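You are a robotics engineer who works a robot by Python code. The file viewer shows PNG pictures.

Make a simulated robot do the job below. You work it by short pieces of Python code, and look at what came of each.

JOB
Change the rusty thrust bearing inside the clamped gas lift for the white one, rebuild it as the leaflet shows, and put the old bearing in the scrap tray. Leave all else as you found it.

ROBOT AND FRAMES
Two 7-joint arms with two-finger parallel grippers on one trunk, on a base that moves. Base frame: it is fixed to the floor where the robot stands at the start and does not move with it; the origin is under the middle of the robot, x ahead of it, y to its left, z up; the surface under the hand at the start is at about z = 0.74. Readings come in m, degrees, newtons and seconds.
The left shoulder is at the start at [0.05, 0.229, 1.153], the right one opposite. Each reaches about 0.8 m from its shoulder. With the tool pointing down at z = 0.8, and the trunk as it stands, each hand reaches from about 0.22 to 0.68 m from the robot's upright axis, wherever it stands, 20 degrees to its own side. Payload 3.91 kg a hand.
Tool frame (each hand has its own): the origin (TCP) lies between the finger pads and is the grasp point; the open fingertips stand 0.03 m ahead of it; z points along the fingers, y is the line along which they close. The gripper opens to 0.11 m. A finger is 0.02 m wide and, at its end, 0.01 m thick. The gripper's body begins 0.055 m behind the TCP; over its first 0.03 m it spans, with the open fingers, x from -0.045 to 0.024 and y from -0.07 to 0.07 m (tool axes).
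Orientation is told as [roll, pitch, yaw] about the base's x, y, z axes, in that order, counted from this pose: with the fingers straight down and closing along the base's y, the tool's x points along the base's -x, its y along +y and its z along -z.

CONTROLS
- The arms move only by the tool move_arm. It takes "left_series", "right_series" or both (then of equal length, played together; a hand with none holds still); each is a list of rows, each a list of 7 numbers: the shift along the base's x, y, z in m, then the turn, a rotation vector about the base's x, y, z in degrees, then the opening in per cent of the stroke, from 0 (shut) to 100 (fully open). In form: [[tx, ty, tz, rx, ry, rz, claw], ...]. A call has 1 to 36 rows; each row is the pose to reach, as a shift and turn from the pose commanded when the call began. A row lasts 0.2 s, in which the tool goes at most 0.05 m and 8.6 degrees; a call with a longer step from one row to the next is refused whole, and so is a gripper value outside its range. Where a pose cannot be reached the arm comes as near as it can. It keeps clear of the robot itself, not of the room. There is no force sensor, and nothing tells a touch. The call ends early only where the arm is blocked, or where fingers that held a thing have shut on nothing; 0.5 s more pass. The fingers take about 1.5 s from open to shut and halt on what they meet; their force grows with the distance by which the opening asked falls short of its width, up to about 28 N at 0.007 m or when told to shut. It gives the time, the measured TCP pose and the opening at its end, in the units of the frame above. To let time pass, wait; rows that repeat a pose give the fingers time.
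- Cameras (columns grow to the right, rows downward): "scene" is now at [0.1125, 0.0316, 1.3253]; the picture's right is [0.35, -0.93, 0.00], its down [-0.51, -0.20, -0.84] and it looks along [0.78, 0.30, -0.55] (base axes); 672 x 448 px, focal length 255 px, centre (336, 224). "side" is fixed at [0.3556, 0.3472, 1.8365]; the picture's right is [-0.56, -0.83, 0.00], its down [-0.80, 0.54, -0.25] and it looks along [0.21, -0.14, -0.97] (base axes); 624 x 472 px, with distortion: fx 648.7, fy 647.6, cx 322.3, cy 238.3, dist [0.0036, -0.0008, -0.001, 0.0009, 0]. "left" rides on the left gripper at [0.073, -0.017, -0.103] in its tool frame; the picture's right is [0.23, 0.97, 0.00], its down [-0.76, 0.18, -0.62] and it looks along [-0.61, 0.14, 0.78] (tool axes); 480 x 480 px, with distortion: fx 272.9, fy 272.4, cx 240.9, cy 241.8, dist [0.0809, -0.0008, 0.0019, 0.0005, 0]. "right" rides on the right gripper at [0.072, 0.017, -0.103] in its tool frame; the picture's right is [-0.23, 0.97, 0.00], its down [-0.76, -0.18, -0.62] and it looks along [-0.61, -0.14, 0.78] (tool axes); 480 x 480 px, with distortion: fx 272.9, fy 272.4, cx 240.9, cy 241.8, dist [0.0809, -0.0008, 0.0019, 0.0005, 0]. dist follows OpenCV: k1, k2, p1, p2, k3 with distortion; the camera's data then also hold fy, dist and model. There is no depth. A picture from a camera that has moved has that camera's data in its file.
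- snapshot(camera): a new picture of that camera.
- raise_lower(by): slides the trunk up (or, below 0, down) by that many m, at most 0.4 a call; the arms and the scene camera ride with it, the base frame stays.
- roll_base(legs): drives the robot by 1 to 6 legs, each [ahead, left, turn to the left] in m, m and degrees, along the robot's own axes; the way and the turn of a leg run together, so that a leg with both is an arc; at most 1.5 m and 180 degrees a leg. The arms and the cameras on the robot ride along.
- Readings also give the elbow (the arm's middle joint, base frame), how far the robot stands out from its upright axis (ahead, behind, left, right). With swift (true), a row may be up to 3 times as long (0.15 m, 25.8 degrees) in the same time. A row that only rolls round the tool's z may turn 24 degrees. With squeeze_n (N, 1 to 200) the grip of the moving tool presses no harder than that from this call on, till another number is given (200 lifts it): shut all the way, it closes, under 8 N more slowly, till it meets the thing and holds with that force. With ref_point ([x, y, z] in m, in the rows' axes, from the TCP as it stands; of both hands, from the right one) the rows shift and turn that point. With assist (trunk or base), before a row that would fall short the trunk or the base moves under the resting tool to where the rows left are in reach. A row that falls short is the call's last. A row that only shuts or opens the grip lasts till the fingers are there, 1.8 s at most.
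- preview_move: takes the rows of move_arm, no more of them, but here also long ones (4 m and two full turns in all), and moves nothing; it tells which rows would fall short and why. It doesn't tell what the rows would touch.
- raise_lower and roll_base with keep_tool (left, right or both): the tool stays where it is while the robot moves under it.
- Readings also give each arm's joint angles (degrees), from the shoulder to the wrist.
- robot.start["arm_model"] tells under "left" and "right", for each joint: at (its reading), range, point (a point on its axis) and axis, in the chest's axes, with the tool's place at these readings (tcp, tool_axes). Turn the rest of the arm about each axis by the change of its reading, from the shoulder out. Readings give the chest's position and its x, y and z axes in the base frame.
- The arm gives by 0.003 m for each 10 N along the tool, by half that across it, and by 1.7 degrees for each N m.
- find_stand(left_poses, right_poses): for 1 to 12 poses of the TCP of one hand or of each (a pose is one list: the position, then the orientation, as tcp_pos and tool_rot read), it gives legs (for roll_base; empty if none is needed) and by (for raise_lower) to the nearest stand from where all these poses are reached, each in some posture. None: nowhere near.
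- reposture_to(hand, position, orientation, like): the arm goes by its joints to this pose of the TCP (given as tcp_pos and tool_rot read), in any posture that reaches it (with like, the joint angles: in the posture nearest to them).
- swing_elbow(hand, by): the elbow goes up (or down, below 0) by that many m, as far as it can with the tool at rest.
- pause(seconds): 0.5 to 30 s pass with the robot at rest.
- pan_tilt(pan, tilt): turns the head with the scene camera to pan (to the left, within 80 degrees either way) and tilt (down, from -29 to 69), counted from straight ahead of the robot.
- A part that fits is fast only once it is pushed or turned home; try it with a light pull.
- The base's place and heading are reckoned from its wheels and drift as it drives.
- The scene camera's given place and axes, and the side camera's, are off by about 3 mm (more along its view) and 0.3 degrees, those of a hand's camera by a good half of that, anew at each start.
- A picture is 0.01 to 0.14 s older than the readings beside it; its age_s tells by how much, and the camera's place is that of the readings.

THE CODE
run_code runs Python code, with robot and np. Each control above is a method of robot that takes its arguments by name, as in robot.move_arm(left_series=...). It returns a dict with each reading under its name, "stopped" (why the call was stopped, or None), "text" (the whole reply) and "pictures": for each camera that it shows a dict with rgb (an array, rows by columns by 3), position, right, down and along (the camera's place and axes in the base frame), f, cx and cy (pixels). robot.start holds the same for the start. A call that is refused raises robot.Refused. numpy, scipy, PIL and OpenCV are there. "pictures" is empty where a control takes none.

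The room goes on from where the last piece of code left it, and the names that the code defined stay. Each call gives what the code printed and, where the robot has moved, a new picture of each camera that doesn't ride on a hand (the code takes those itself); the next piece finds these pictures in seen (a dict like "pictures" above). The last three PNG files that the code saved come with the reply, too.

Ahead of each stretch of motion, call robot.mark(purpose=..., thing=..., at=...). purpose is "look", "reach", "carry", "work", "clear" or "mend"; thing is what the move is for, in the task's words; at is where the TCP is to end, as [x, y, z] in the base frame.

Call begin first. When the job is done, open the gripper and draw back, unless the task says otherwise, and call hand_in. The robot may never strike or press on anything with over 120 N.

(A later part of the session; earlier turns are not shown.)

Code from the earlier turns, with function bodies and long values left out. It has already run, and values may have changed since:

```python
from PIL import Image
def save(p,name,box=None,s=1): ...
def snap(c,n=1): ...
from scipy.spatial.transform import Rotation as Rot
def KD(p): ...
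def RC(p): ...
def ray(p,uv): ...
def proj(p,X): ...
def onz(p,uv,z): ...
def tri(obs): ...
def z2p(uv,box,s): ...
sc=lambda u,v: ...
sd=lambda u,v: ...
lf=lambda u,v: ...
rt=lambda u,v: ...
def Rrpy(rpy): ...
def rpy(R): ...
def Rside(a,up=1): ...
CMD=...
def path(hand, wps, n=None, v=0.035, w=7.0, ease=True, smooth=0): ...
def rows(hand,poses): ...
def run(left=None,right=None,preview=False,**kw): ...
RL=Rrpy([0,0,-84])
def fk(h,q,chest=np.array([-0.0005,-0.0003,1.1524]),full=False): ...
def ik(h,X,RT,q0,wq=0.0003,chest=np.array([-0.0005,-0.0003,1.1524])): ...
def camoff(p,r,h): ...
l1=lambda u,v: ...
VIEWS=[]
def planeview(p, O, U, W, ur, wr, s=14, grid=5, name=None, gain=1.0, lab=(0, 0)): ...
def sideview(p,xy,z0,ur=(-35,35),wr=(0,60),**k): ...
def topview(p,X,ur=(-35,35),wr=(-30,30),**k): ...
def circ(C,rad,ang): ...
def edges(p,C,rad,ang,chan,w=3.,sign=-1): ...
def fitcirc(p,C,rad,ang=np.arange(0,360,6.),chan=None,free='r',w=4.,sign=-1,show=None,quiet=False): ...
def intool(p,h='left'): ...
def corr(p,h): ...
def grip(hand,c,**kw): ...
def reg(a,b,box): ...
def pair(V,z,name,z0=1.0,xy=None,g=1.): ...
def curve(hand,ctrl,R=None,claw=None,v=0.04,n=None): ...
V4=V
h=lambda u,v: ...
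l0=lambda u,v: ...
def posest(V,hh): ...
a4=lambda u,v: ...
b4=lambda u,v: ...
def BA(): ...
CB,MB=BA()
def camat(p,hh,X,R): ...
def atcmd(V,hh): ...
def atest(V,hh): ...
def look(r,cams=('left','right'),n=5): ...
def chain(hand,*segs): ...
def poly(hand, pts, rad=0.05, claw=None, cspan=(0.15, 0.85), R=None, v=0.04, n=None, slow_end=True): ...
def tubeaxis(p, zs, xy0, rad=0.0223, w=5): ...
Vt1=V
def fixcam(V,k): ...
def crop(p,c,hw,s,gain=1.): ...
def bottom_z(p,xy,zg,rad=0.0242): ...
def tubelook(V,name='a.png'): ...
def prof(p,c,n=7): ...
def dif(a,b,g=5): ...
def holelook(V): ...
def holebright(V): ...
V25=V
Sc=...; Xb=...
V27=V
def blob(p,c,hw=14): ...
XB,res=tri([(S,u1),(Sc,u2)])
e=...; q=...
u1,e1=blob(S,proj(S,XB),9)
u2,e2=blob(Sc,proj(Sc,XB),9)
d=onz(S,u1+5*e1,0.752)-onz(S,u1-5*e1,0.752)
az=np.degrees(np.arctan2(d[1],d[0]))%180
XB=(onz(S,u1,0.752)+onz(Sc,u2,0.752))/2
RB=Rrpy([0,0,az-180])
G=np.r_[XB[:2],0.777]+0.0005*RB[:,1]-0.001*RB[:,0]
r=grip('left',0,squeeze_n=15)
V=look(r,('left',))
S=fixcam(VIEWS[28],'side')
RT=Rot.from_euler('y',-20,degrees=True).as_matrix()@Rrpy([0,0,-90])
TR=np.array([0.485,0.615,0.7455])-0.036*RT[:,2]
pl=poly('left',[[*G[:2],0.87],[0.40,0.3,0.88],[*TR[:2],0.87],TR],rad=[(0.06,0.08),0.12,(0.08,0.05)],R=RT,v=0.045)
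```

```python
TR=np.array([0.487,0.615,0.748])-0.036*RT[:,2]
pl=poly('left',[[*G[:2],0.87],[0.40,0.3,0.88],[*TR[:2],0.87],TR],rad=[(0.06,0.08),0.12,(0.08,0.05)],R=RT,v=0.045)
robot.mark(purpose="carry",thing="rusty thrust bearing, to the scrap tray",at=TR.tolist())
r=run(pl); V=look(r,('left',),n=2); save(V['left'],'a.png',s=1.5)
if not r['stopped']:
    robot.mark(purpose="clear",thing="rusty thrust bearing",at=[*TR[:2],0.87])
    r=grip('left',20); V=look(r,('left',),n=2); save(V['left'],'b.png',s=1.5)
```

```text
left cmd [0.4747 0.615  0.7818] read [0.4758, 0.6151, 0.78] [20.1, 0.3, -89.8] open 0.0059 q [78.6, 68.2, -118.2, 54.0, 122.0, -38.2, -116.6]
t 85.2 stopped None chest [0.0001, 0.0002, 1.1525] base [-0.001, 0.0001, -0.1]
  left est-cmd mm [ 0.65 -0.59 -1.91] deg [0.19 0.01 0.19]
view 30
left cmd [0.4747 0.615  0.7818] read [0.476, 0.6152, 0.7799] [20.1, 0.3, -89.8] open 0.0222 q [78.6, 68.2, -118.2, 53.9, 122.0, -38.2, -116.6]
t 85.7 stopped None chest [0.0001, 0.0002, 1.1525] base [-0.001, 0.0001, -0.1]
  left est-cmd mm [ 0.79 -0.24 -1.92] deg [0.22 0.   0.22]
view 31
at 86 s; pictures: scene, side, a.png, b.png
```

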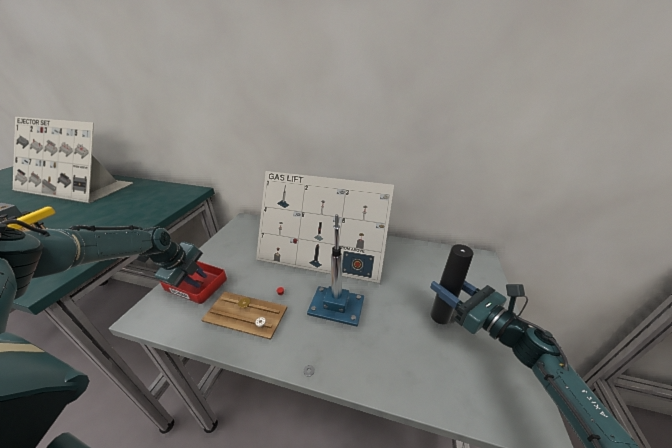

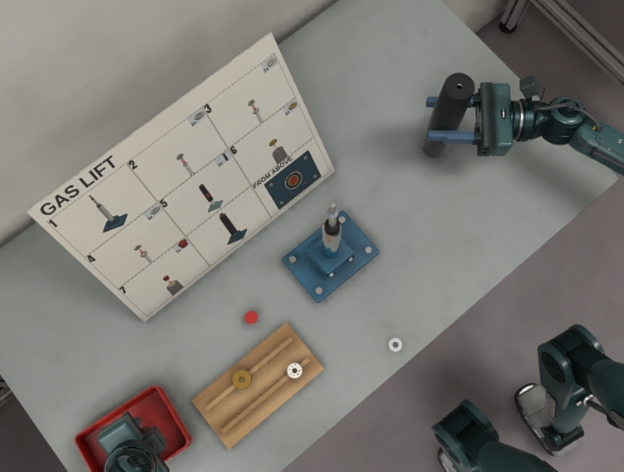

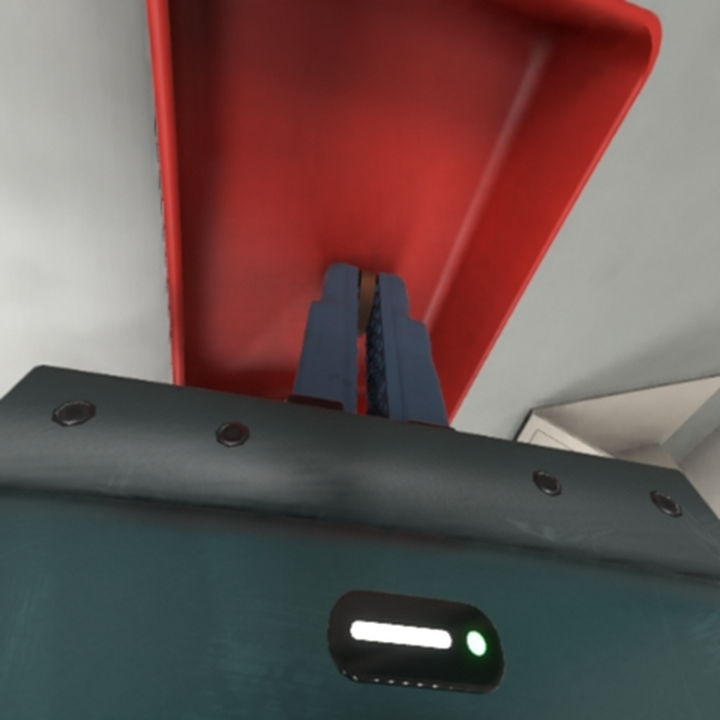

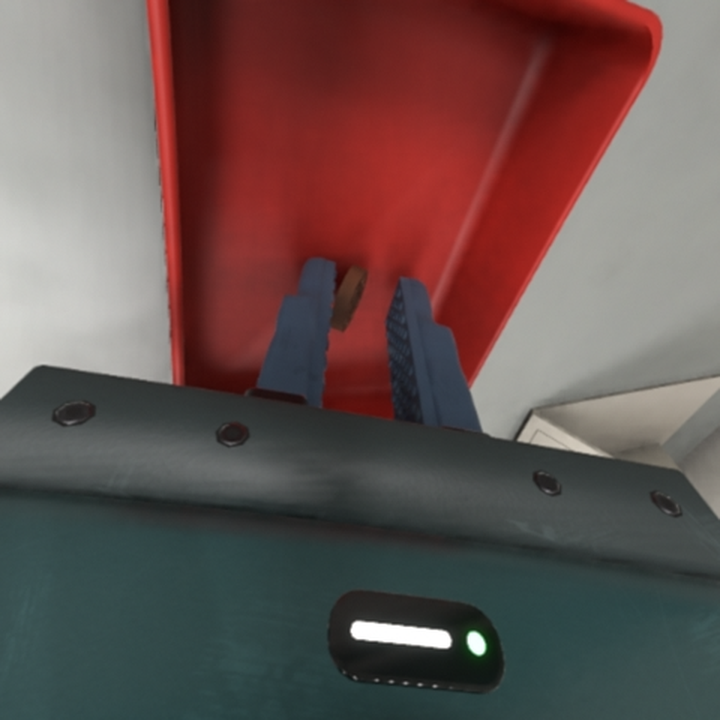

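```python
WXY=np.array([0.3688,0.1945])
pl=poly('left',[TR-0.09*RT[:,2],[*WXY,0.865],[*WXY,0.782]],rad=[(0.04,0.06),(0.1,0.05)],R=RL,claw=31,v=0.042)
pv=run(pl,preview=True)
if 'every row' in pv['text']:
    robot.mark(purpose="reach",thing="lower steel washer on the table",at=[*WXY,0.7705])
    r=run(pl); V=look(r,('left','right','scene','side'),n=6); print(holebright(V)); V32=V
    topview(atcmd(V,'left'),[*WXY,0.743],name='a.png')
    fitcirc(atcmd(V,'left'),[*WXY,0.743],0.0115,chan=None)
    fitcirc(atcmd(V,'left'),[*WXY,0.743],0.0045,chan=None,w=3)
```

```text
every row is in reach
left cmd [0.3688 0.1945 0.782 ] read [0.3682, 0.1951, 0.7822] [-0.2, -0.1, -84.0] open 0.0347 q [86.2, 45.3, -121.8, 113.6, 72.1, -59.9, -10.1]
t 89.4 stopped None chest [0.0001, 0.0001, 1.1525] base [-0.001, 0.0001, -0.1]
  left est-cmd mm [-1.06  0.34 -0.63] deg [-0.15  0.14  0.01]
  right est-cmd mm [ 0.63  0.55 -0.14] deg [-0.07 -0.18 -0.25]
view 32
188
  circle [369.87 193.75 743.  ] dia 23.16 rms 0.202
  circle [369.93 193.74 743.  ] dia 9.75 rms 0.262
at 89 s; pictures: scene, side, a.png
```

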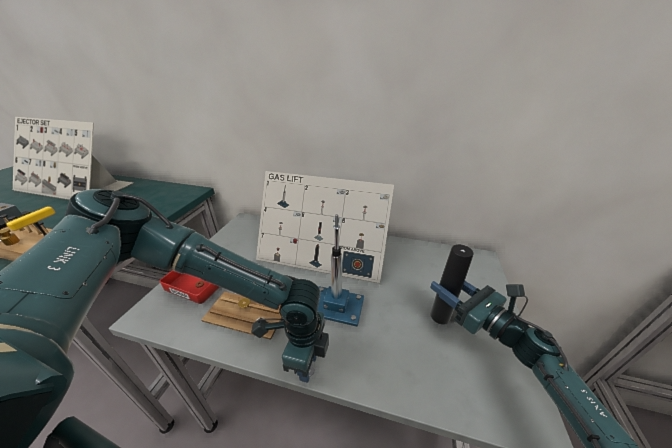

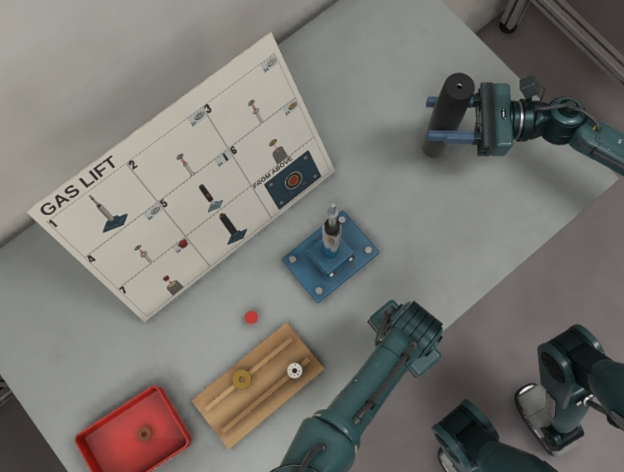

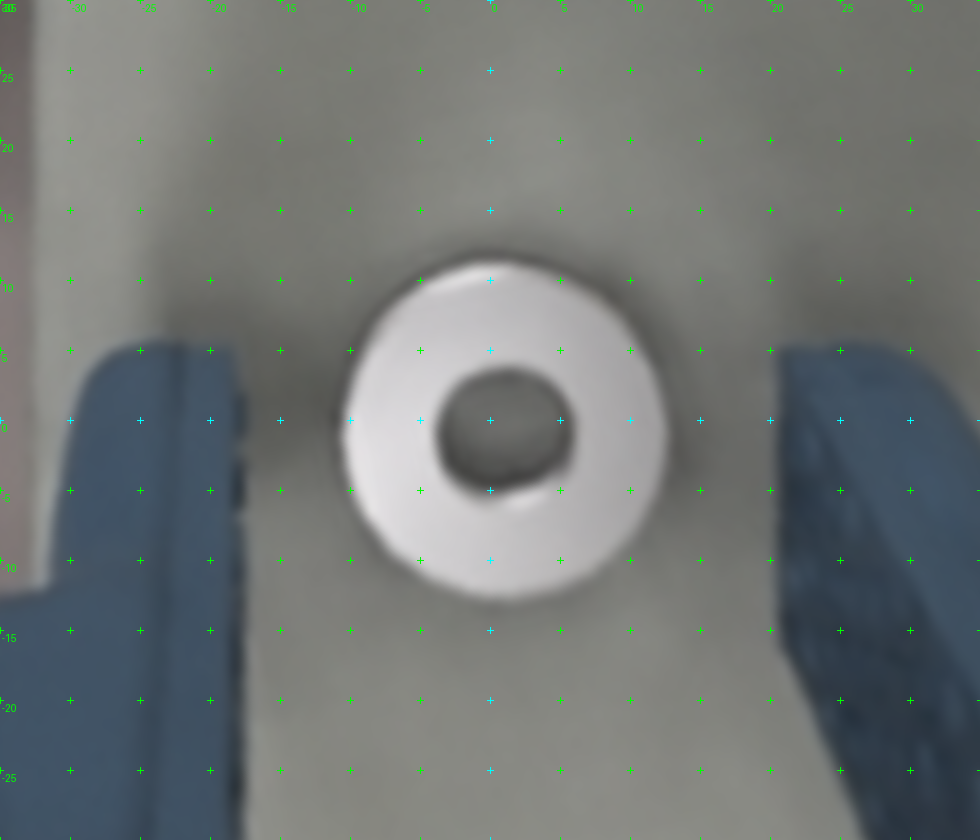

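```python
WG=np.array([0.3697,0.1938,0.7702])
r=run(poly('left',[WG],n=3,claw=28)); V=look(r,('left',))
def intoolpos(V,C): 
    p,R,_=V['cmd']['left']; return (R.T@(np.array(C)-p)*1000).round(2)
C,_=fitcirc(atcmd(V,'left'),WG-[0,0,0.0275],0.0115,chan=None); print(intoolpos(V,C))
a=topview(atcmd(V,'left'),WG-[0,0,0.0275],ur=(-25,25),wr=(-20,20))
r=grip('left',0,squeeze_n=12); V=look(r,('left',)); Vw0=V
C,_=fitcirc(atcmd(V,'left'),WG-[0,0,0.0275],0.0115,chan=None); print(intoolpos(V,C))
b=topview(atcmd(V,'left'),WG-[0,0,0.0275],ur=(-25,25),wr=(-20,20))
Image.fromarray(np.hstack([a,b])).save('a.png')
```

```text
left cmd [0.3697 0.1938 0.7702] read [0.3696, 0.1928, 0.7711] [-0.2, -0.1, -84.0] open 0.0306 q [84.7, 44.3, -121.9, 112.0, 71.3, -59.0, -10.0]
t 90.2 stopped None chest [0.0001, 0.0002, 1.1525] base [-0.001, 0.0001, -0.1]
  left est-cmd mm [-0.79 -0.46  0.52] deg [-0.15  0.17  0.01]
view 33
  circle [369.29 195.22 742.7 ] dia 23.15 rms 0.214
[ 1.46 -0.26 27.5 ]
left cmd [0.3697 0.1938 0.7702] read [0.3701, 0.1953, 0.7706] [-0.1, -0.1, -83.9] open 0.023 q [84.7, 44.4, -121.9, 112.0, 71.0, -59.0, -9.9]
t 91.4 stopped None chest [0.0001, 0.0001, 1.1526] base [-0.001, 0.0001, -0.1]
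  left est-cmd mm [-0.22  1.18  0.47] deg [-0.09  0.04  0.09]
view 34
  circle [369.27 195.2  742.7 ] dia 23.39 rms 0.272
[ 1.44 -0.28 27.5 ]
at 91 s; pictures: scene, side, a.png
```

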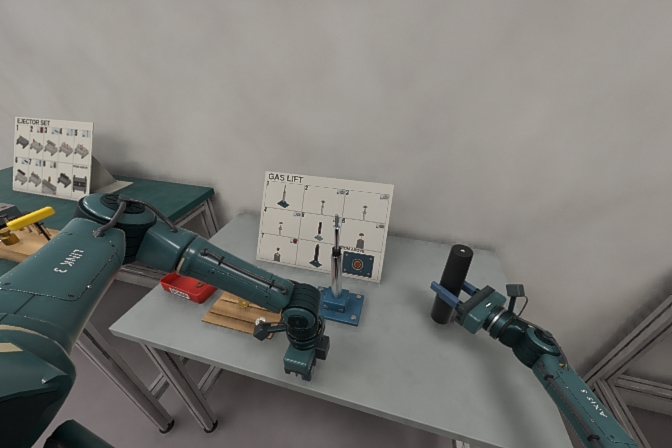

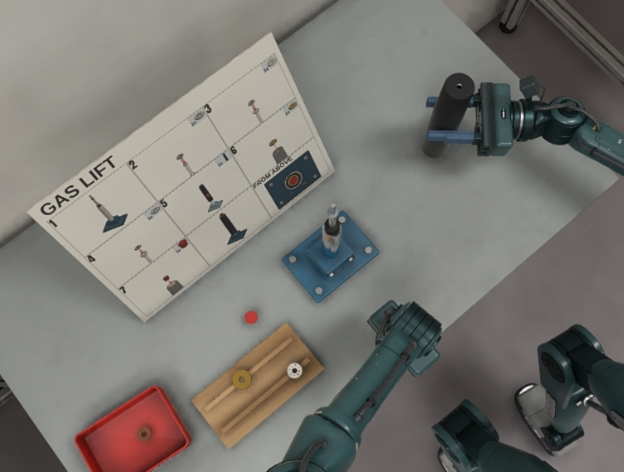

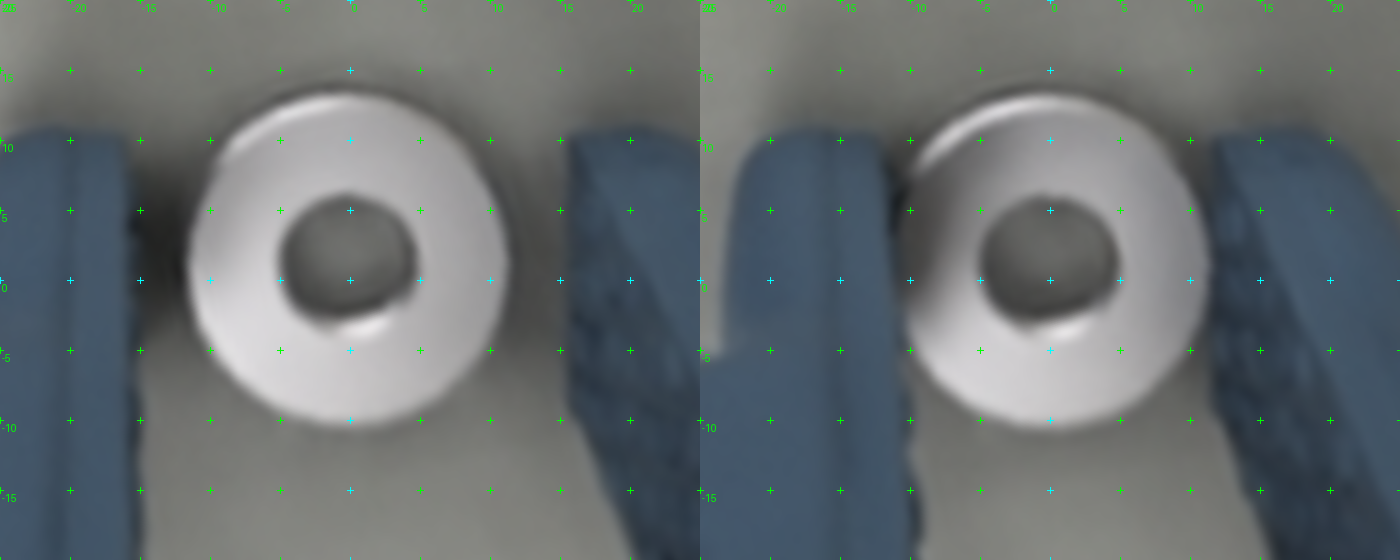

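```python
robot.mark(purpose="carry",thing="lower steel washer, onto the rod (leaflet step 2)",at=[0.555,0.199,1.042])
r=run(poly('left',[WG+[0,0,0.02]],n=3)); V=look(r,('left',),n=4)
C,_=fitcirc(atcmd(V,'left'),CMD['left'][0]-[0,0,0.0275],0.0115,chan=None); print(intoolpos(V,C))
topview(atcmd(V,'left'),CMD['left'][0]-[0,0,0.0275],ur=(-25,25),wr=(-20,20),name='a.png')
# rod tip as seen earlier
for i in (7,8,9):
    print(i); fitcirc(atest(VIEWS[i],'left'),[0.5545,0.2,1.040],0.0028,chan=[.3,.6,.1],w=2.5); fitcirc(atcmd(VIEWS[i],'left'),[0.555,0.2,1.039],0.0028,chan=[.3,.6,.1],w=2.5)
```

```text
left cmd [0.3697 0.1938 0.7902] read [0.3693, 0.1947, 0.7904] [-0.1, -0.1, -83.9] open 0.023 q [87.0, 45.7, -120.8, 114.5, 72.8, -61.2, -10.2]
t 92.3 stopped None chest [0.0001, 0.0002, 1.1525] base [-0.001, 0.0001, -0.1]
  left est-cmd mm [-0.61  0.09  0.65] deg [-0.12 -0.05  0.02]
view 35
  circle [369.32 195.26 762.7 ] dia 23.37 rms 0.318
[ 1.5  -0.22 27.5 ]
7
  circle [ 554.02  199.54 1040.  ] dia 5.35 rms 0.073
  circle [ 555.14  199.7  1039.  ] dia 5.35 rms 0.071
8
  circle [ 554.41  199.57 1040.  ] dia 5.39 rms 0.075
  circle [ 555.31  199.45 1039.  ] dia 5.39 rms 0.074
9
  circle [ 554.42  199.5  1040.  ] dia 5.43 rms 0.067
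  circle [ 555.36  199.42 1039.  ] dia 5.43 rms 0.064
at 92 s; pictures: scene, side, a.png
```

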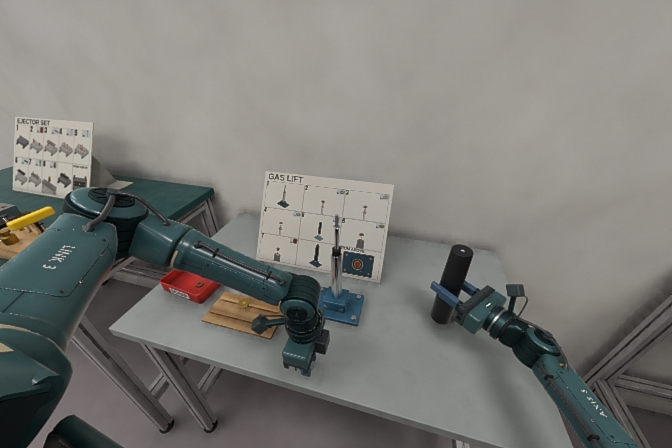

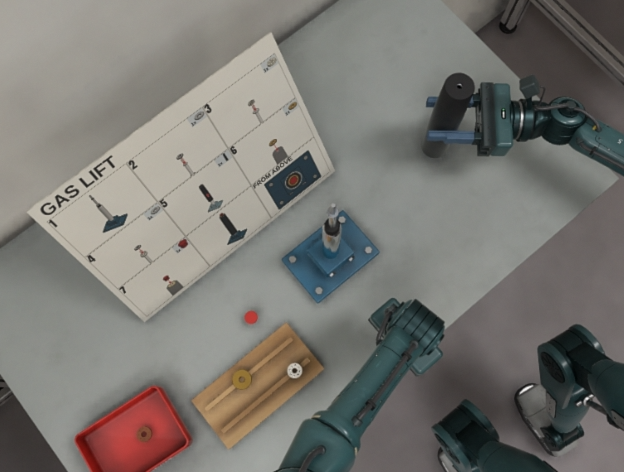

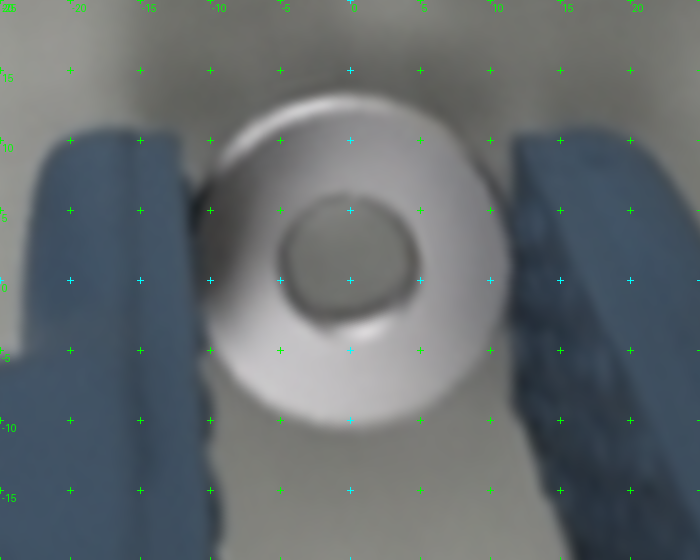

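```python
ROD=np.array([0.5544,0.1996]); TIPZ=1.0400
T=np.array([0.5549,0.1984])
pl=poly('left',[[0.42,0.196,1.105],[*T,1.105],[*T,1.075]],rad=[(0.12,0.07),(0.04,0.02)],v=0.032)
r=run(pl); V=look(r,('left','scene'),n=8)
def pair2(V,dz,name,g=1.):
    p=V['cmd']['left'][0]
    a=topview(atcmd(V,'left'),p-[0,0,dz],ur=(-20,20),wr=(-20,20),s=19,gain=g); b=sideview(fixcam(V,'scene'),ROD,0.995,ur=(-35,35),wr=(0,76),s=10,gain=1.3)
    Image.fromarray(np.hstack([np.array(a)[:760],np.array(b)[:760]])).save(name)
pair2(V,0.028,'a.png')
```

```text
left cmd [0.5549 0.1984 1.075 ] read [0.5551, 0.1986, 1.0748] [0.0, -0.1, -83.9] open 0.023 q [110.0, 31.2, -103.0, 72.0, 106.8, -92.9, -44.6]
t 96.1 stopped None chest [0.0007, 0.0002, 1.1539] base [-0.001, 0.0001, -0.1]
  left est-cmd mm [-0.82 -0.84 -0.45] deg [-0.1  -0.11  0.05]
view 36
at 96 s; pictures: scene, side, a.png
```

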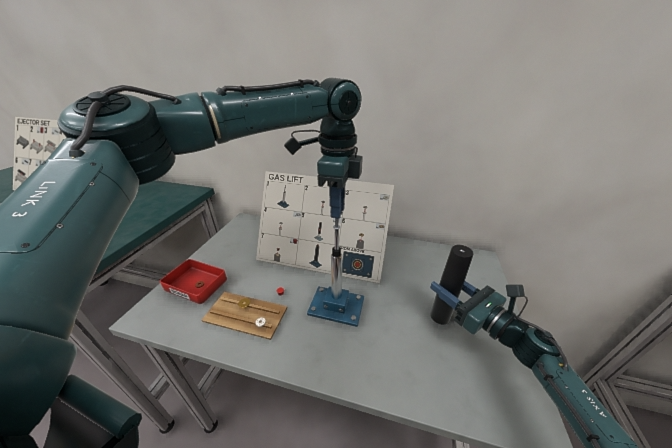

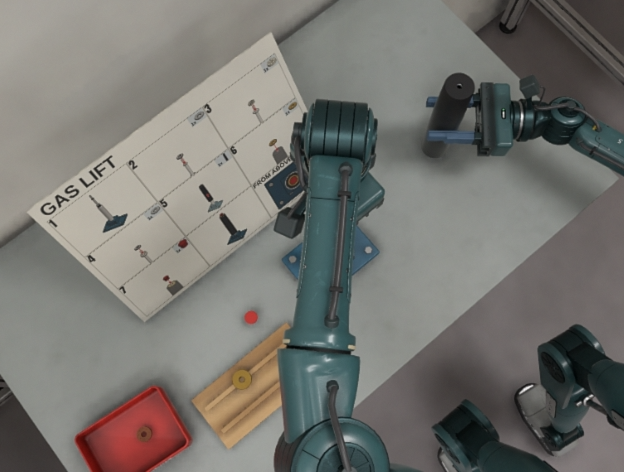

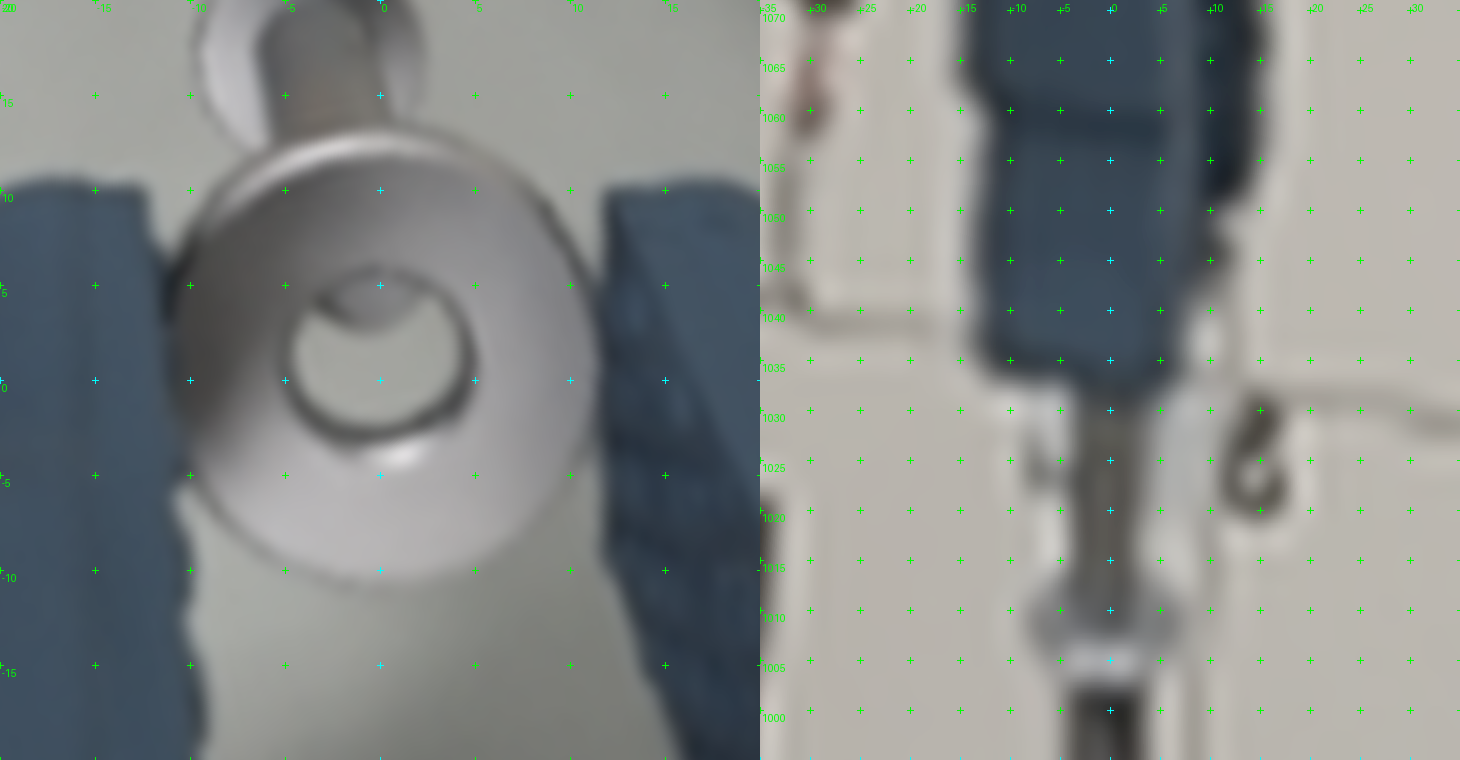

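```python
T=np.array([0.555,0.1992])
r=run(path('left',[([*T,1.072],),([*T,1.065],)],n=4,ease=False)); V=look(r,('left','scene'),n=8)
pair2(V,0.028,'a.png')
def tiprel(V):
    X,_=posest(V,'left'); p=V['cmd']['left'][0]; dz=p[2]-X[2]
    C,_=fitcirc(atcmd(V,'left'),[*(ROD+p[:2]-X[:2]),TIPZ+dz],0.0027,chan=[.3,.6,.1],w=2.5); print('tip in tool',intoolpos(V,C))
tiprel(V)
```

```text
left cmd [0.555  0.1992 1.065 ] read [0.5549, 0.1995, 1.0647] [-0.1, -0.1, -83.9] open 0.023 q [109.0, 31.6, -103.1, 72.5, 106.3, -92.1, -44.6]
t 97.2 stopped None chest [0.0007, 0.0002, 1.1539] base [-0.001, 0.0001, -0.1]
  left est-cmd mm [-0.54 -0.08 -0.64] deg [-0.16  0.03  0.03]
view 37
  circle [ 554.42  200.12 1040.64] dia 5.22 rms 0.1
tip in tool [ 0.98 -0.48 24.36]
at 97 s; pictures: scene, side, a.png
```

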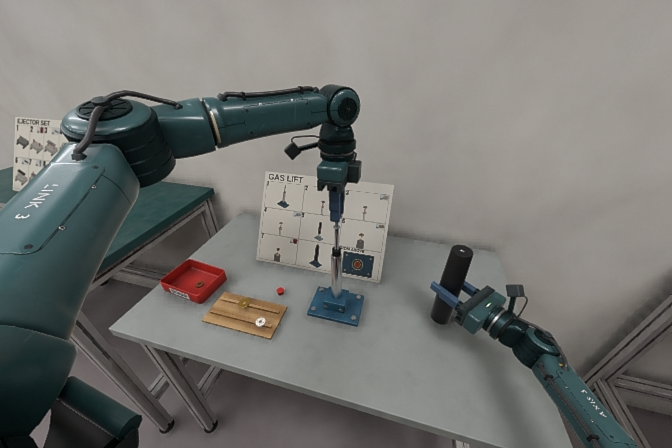

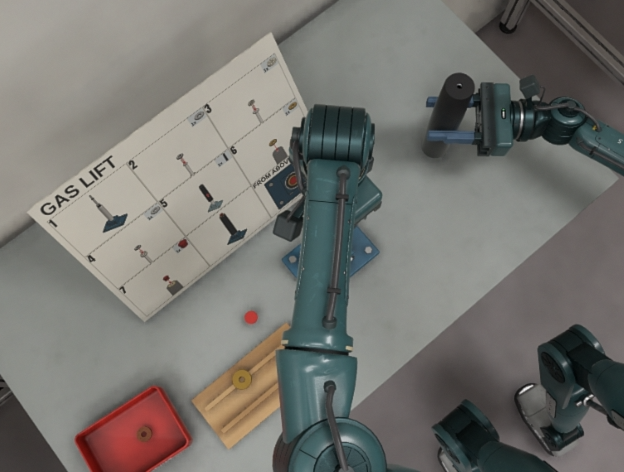

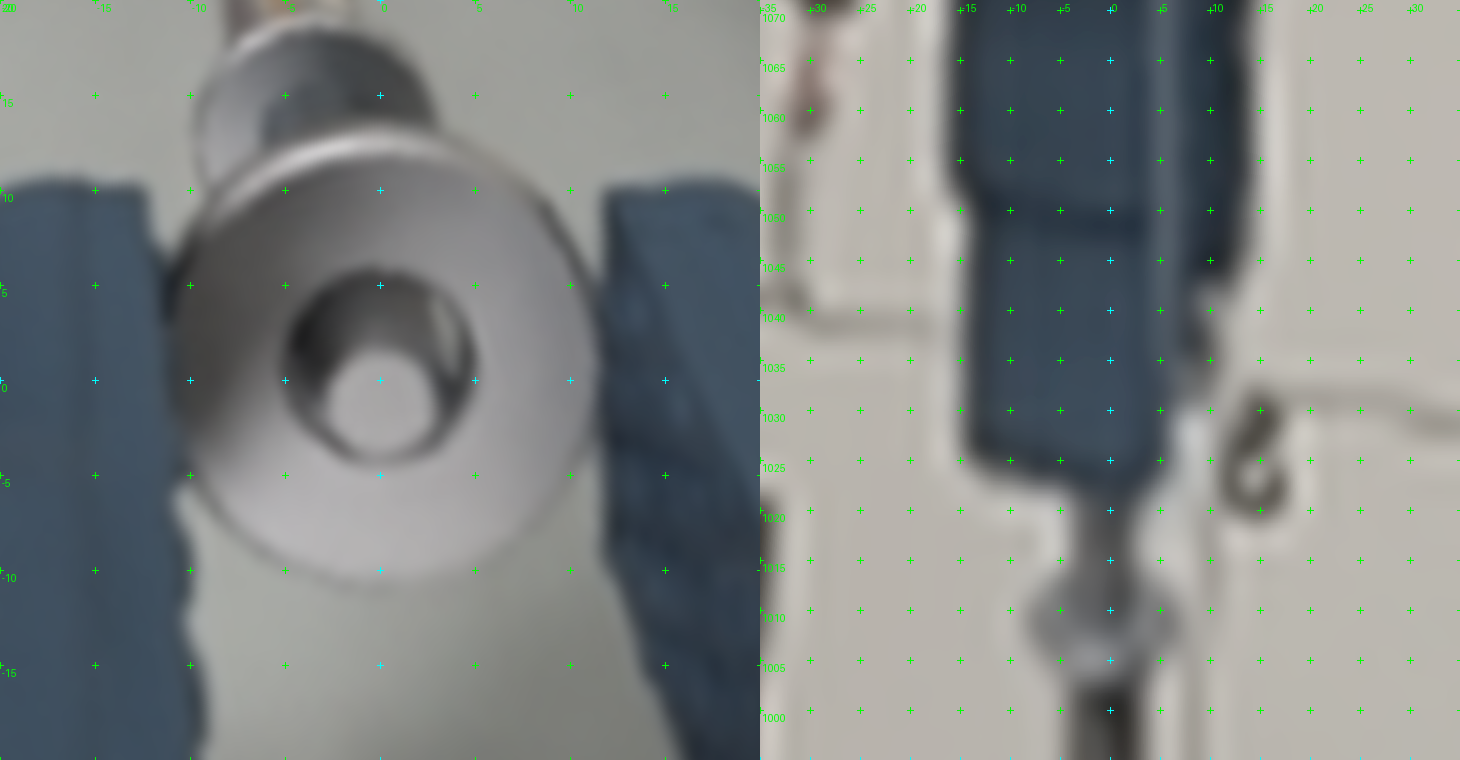

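```python
r=run(poly('left',[[0.5548,0.1991,1.0428]],n=5)); V=look(r,('left','scene'),n=4); tiprel(V)
C,_=fitcirc(atcmd(V,'left'),CMD['left'][0]-[0,0,0.028],0.0115,chan=None,ang=np.r_[30:150:5,200:240:5,300:340:5]); print(intoolpos(V,C))
pair2(V,0.028,'a.png')
robot.mark(purpose="clear",thing="lower steel washer",at=[0.555,0.199,1.10])
r=grip('left',30); V=look(r,('left','scene'),n=6); tiprel(V); Vw1=V
C,_=fitcirc(atcmd(V,'left'),CMD['left'][0]-[0,0,0.028],0.0115,chan=None,ang=np.r_[-60:240:5]); print(intoolpos(V,C))
pair2(V,0.028,'b.png')
```

```text
left cmd [0.5548 0.1991 1.0428] read [0.5552, 0.1994, 1.0428] [-0.1, -0.1, -83.9] open 0.023 q [107.9, 31.9, -105.3, 73.9, 106.1, -88.9, -44.2]
t 98.5 stopped None chest [0.0008, 0.0003, 1.1534] base [-0.001, 0.0001, -0.1]
  left est-cmd mm [-0.28 -0.27 -1.33] deg [-0.08  0.02  0.02]
view 38
  circle [ 554.31  200.24 1041.33] dia 5.27 rms 0.203
tip in tool [ 1.19 -0.37  1.47]
  circle [ 555.49  198.19 1014.8 ] dia 25.66 rms 0.463
[-0.98  0.59 28.  ]
left cmd [0.5548 0.1991 1.0428] read [0.5555, 0.1995, 1.0425] [-0.1, -0.1, -83.9] open 0.0331 q [107.9, 31.9, -105.3, 73.8, 106.1, -88.9, -44.2]
t 99.1 stopped None chest [0.0007, 0.0002, 1.1534] base [-0.001, 0.0001, -0.1]
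  left est-cmd mm [ 0.06 -0.12 -1.45] deg [-0.09  0.02  0.05]
view 39
  circle [ 554.02  200.1  1041.45] dia 5.32 rms 0.201
tip in tool [ 1.07 -0.67  1.35]
  circle [ 554.35  200.87 1014.8 ] dia 23.77 rms 0.467
[ 1.8  -0.26 28.  ]
at 99 s; pictures: scene, side, a.png, b.png
```

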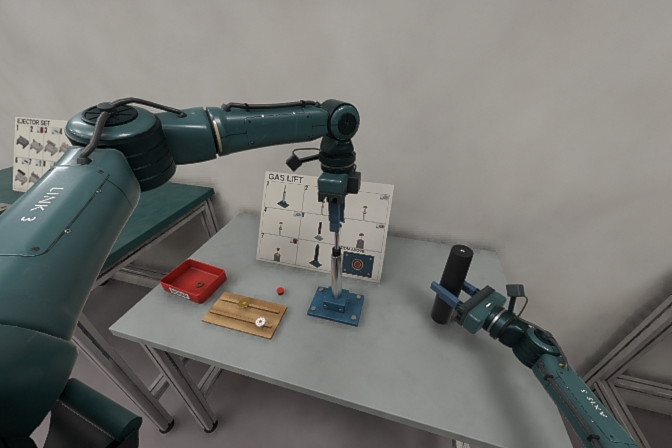

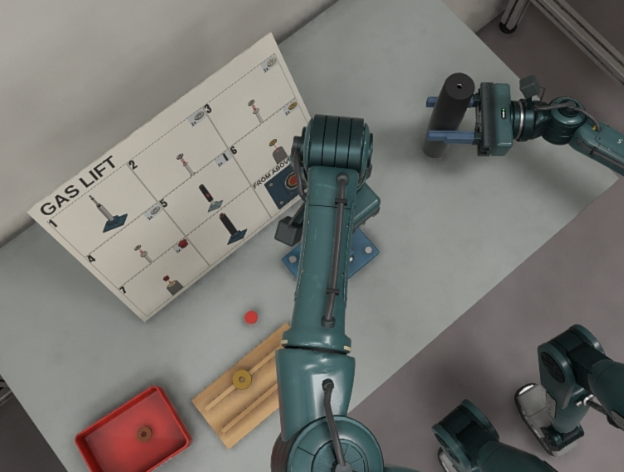

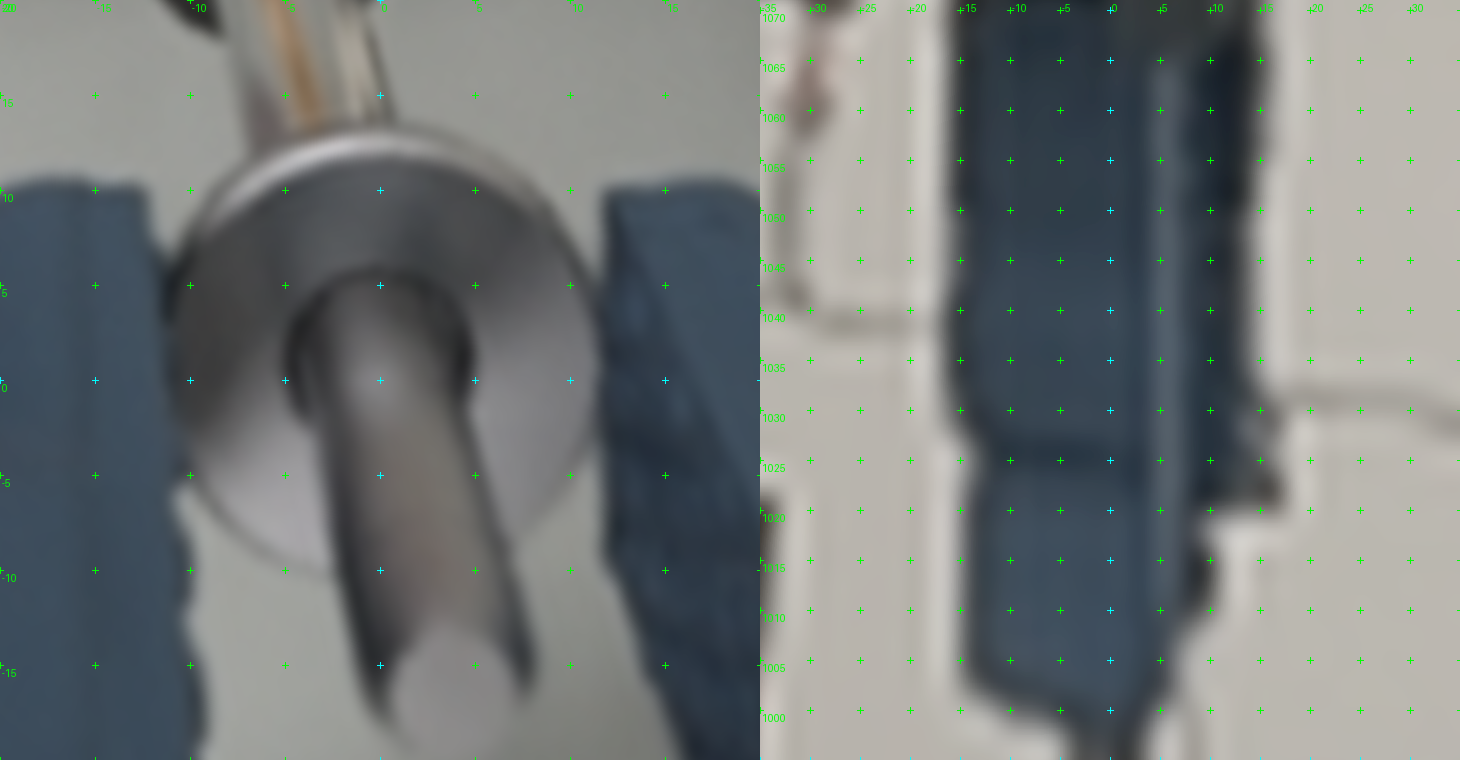

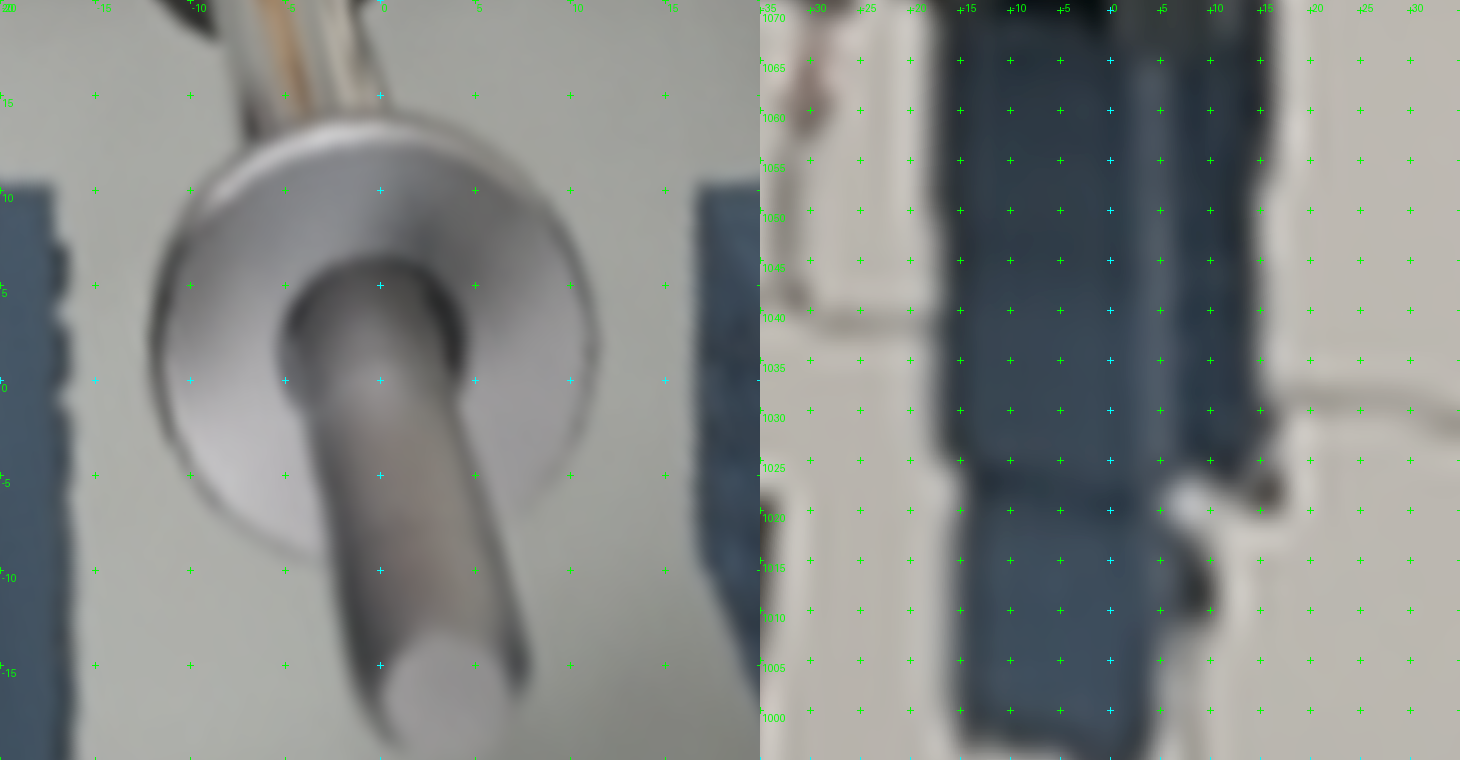

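```python
BXY=np.array([0.4263,0.3574])
pl=poly('left',[[0.5548,0.1991,1.11],[*BXY,1.09],[*BXY,0.80]],rad=[(0.03,0.05),(0.13,0.2)],claw=31,v=0.04)
print(np.array([p[0] for p in pl])[:5])
robot.mark(purpose="reach",thing="white thrust bearing",at=[*BXY,0.786])
r=run(pl); V=look(r,('left','right','scene','side'),n=6); print(holebright(V)); V40=V
topview(atcmd(V,'left'),[*BXY,0.761],name='a.png')
fitcirc(atcmd(V,'left'),[*BXY,0.761],0.012,chan=[.3,.6,.1])
fitcirc(atcmd(V,'left'),[*BXY,0.761],0.0045,chan=[.3,.6,.1],sign=1,w=3)
S=fixcam(V,'side')
Image.fromarray(np.hstack([crop(S,proj(S,[*ROD,1.012]),19,20),np.array(sideview(fixcam(V,'scene'),ROD,0.975,ur=(-35,35),wr=(0,76),s=10))[:760]])).save('b.png')
```

```text
[[0.5548 0.1991 1.0547]
 [0.5547 0.1992 1.0826]
 [0.5371 0.2209 1.1054]
 [0.5122 0.2516 1.1034]
 [0.4876 0.2819 1.096 ]]
left cmd [0.4263 0.3574 0.8   ] read [0.4272, 0.3577, 0.8007] [-0.1, -0.1, -83.9] open 0.0331 q [88.4, 63.1, -118.4, 98.2, 84.6, -60.6, -47.3]
t 102.5 stopped None chest [0.0008, 0.0002, 1.1534] base [-0.001, 0.0001, -0.1]
  left est-cmd mm [-0.2   0.12  0.21] deg [-0.11  0.04  0.04]
  right est-cmd mm [0.75 0.74 0.22] deg [-0.02 -0.21 -0.16]
view 40
196
  circle [425.46 357.59 761.  ] dia 24.12 rms 0.349
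  circle [425.51 357.51 761.  ] dia 8.68 rms 0.047
at 103 s; pictures: scene, side, a.png, b.png
```

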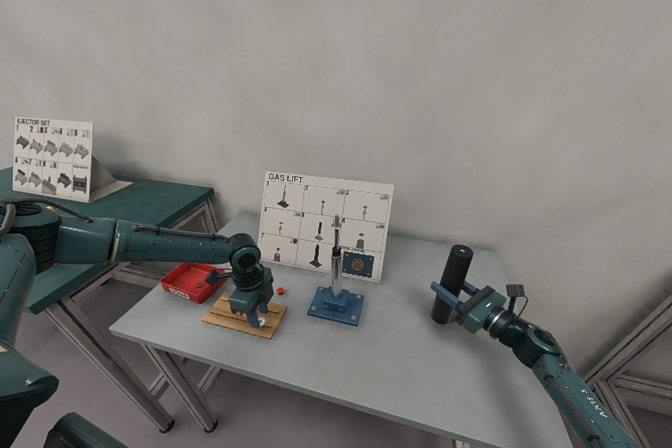

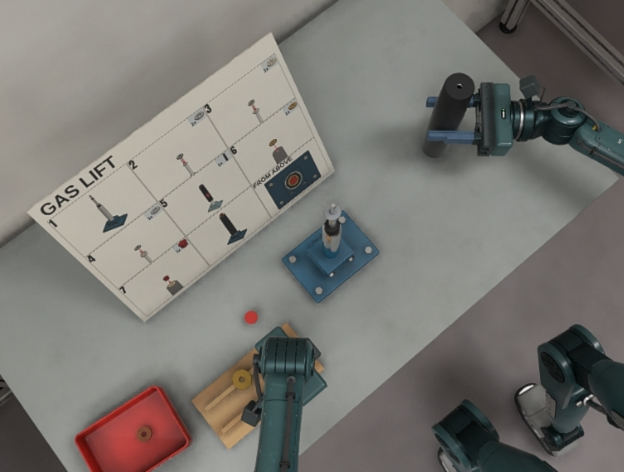

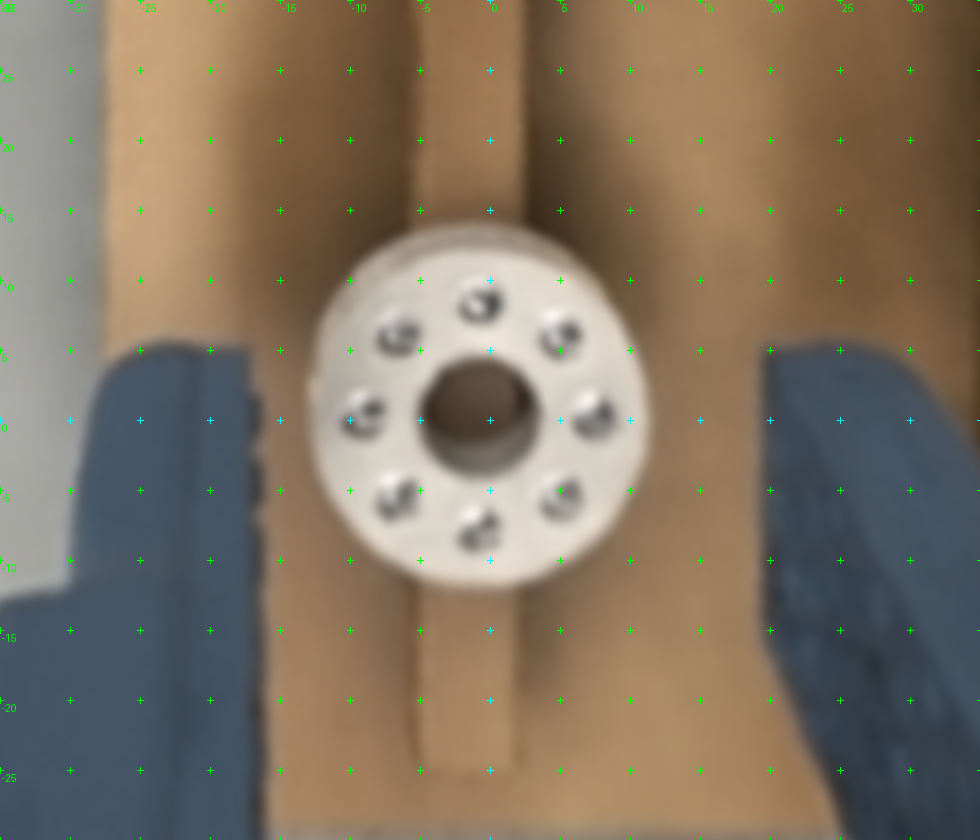

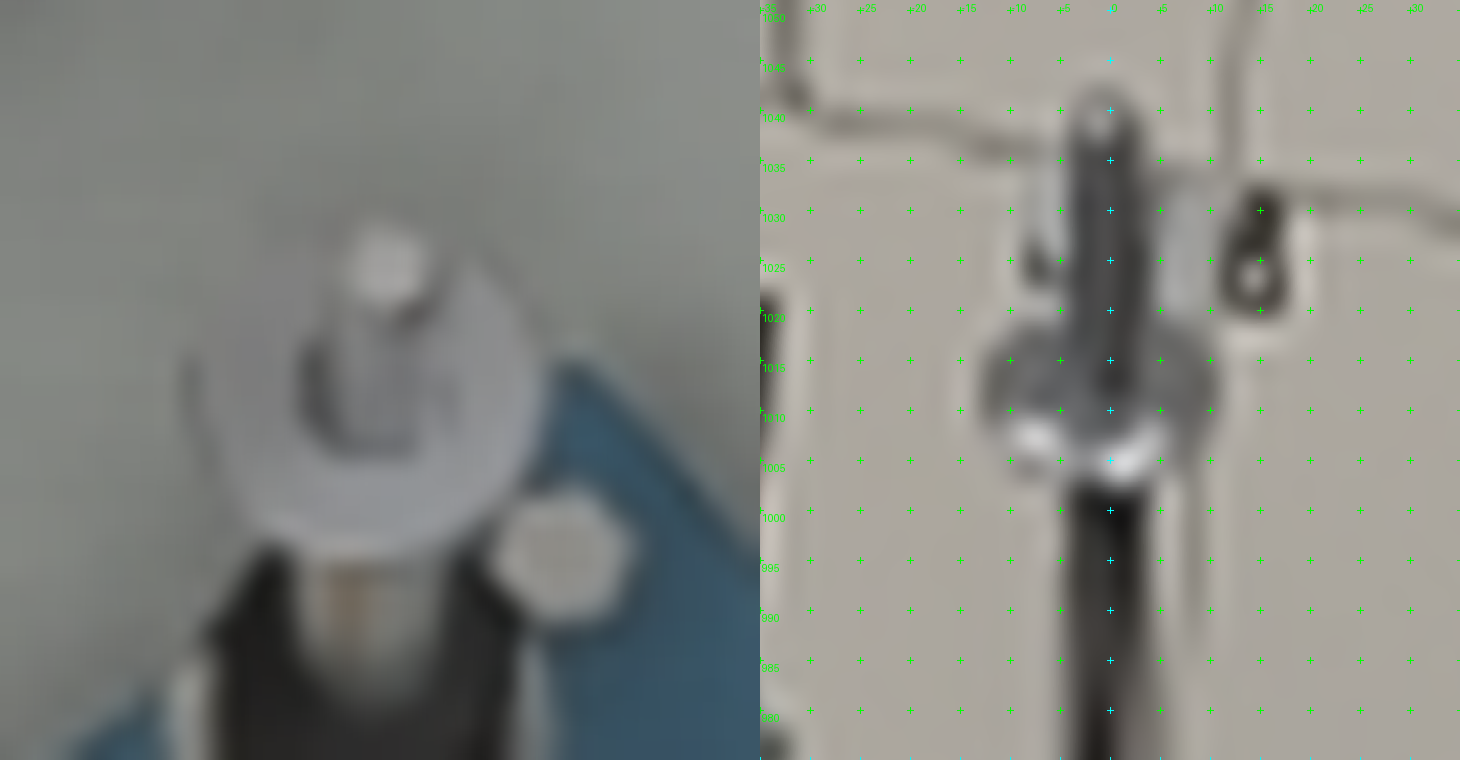

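```python
BG=np.array([0.4256,0.3573,0.7852])
r=run(poly('left',[BG],n=3))
r=grip('left',0,squeeze_n=16); V=look(r,('left',)); Vb0=V
C,_=fitcirc(atcmd(V,'left'),BG-[0,0,0.025],0.0045,chan=[.3,.6,.1],sign=1,w=3); print(intoolpos(V,C))
C,_=fitcirc(atcmd(V,'left'),BG-[0,0,0.025],0.012,chan=[.3,.6,.1],ang=np.r_[200:350:5]); print(intoolpos(V,C))
topview(atcmd(V,'left'),BG-[0,0,0.025],ur=(-25,25),wr=(-20,20),s=19,name='a.png')
# height of the bearing's top from three left views
obs=[]
for W in (V4,V40,Vt1):
    p=atest(W,'left'); C,_=fitcirc(p,[0.4258,0.3574,0.7605],0.0044,chan=[.3,.6,.1],sign=1,w=3); obs.append((p,proj(p,C)))
print(tri(obs),tri(obs[:2]))
```

```text
left cmd [0.4256 0.3573 0.7852] read [0.4252, 0.3571, 0.7853] [-0.1, 0.0, -83.9] open 0.0331 q [88.9, 61.9, -121.4, 97.3, 84.8, -57.9, -46.9]
t 103.6 stopped None chest [0.0001, 0.0005, 1.1499] base [-0.001, 0.0001, -0.1]
left cmd [0.4256 0.3573 0.7852] read [0.4253, 0.357, 0.7849] [-0.1, 0.0, -83.9] open 0.0232 q [88.7, 61.8, -121.3, 97.2, 84.8, -58.0, -47.0]
t 104.7 stopped None chest [0.0002, 0.0006, 1.1499] base [-0.001, 0.0001, -0.1]
  left est-cmd mm [-0.87 -0.35  0.66] deg [-0.01  0.06 -0.01]
view 41
  circle [425.72 356.9  760.2 ] dia 8.78 rms 0.059
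[-0.41  0.08 25.  ]
  circle [425.77 356.76 760.2 ] dia 23.94 rms 0.145
[-0.56  0.12 25.  ]
  circle [426.32 357.18 760.5 ] dia 8.65 rms 0.045
  circle [425.41 357.21 760.5 ] dia 8.72 rms 0.048
  circle [425.25 357.3  760.5 ] dia 7.97 rms 0.072
(array([0.4255, 0.3568, 0.7594]), [array([-0.5, -0.5]), array([-0.2, -0.2]), array([0.2, 0.3])]) (array([0.4256, 0.3566, 0.7593]), [array([ 0. , -0.1]), array([-0. ,  0.1])])
at 105 s; pictures: scene, side, a.png
```

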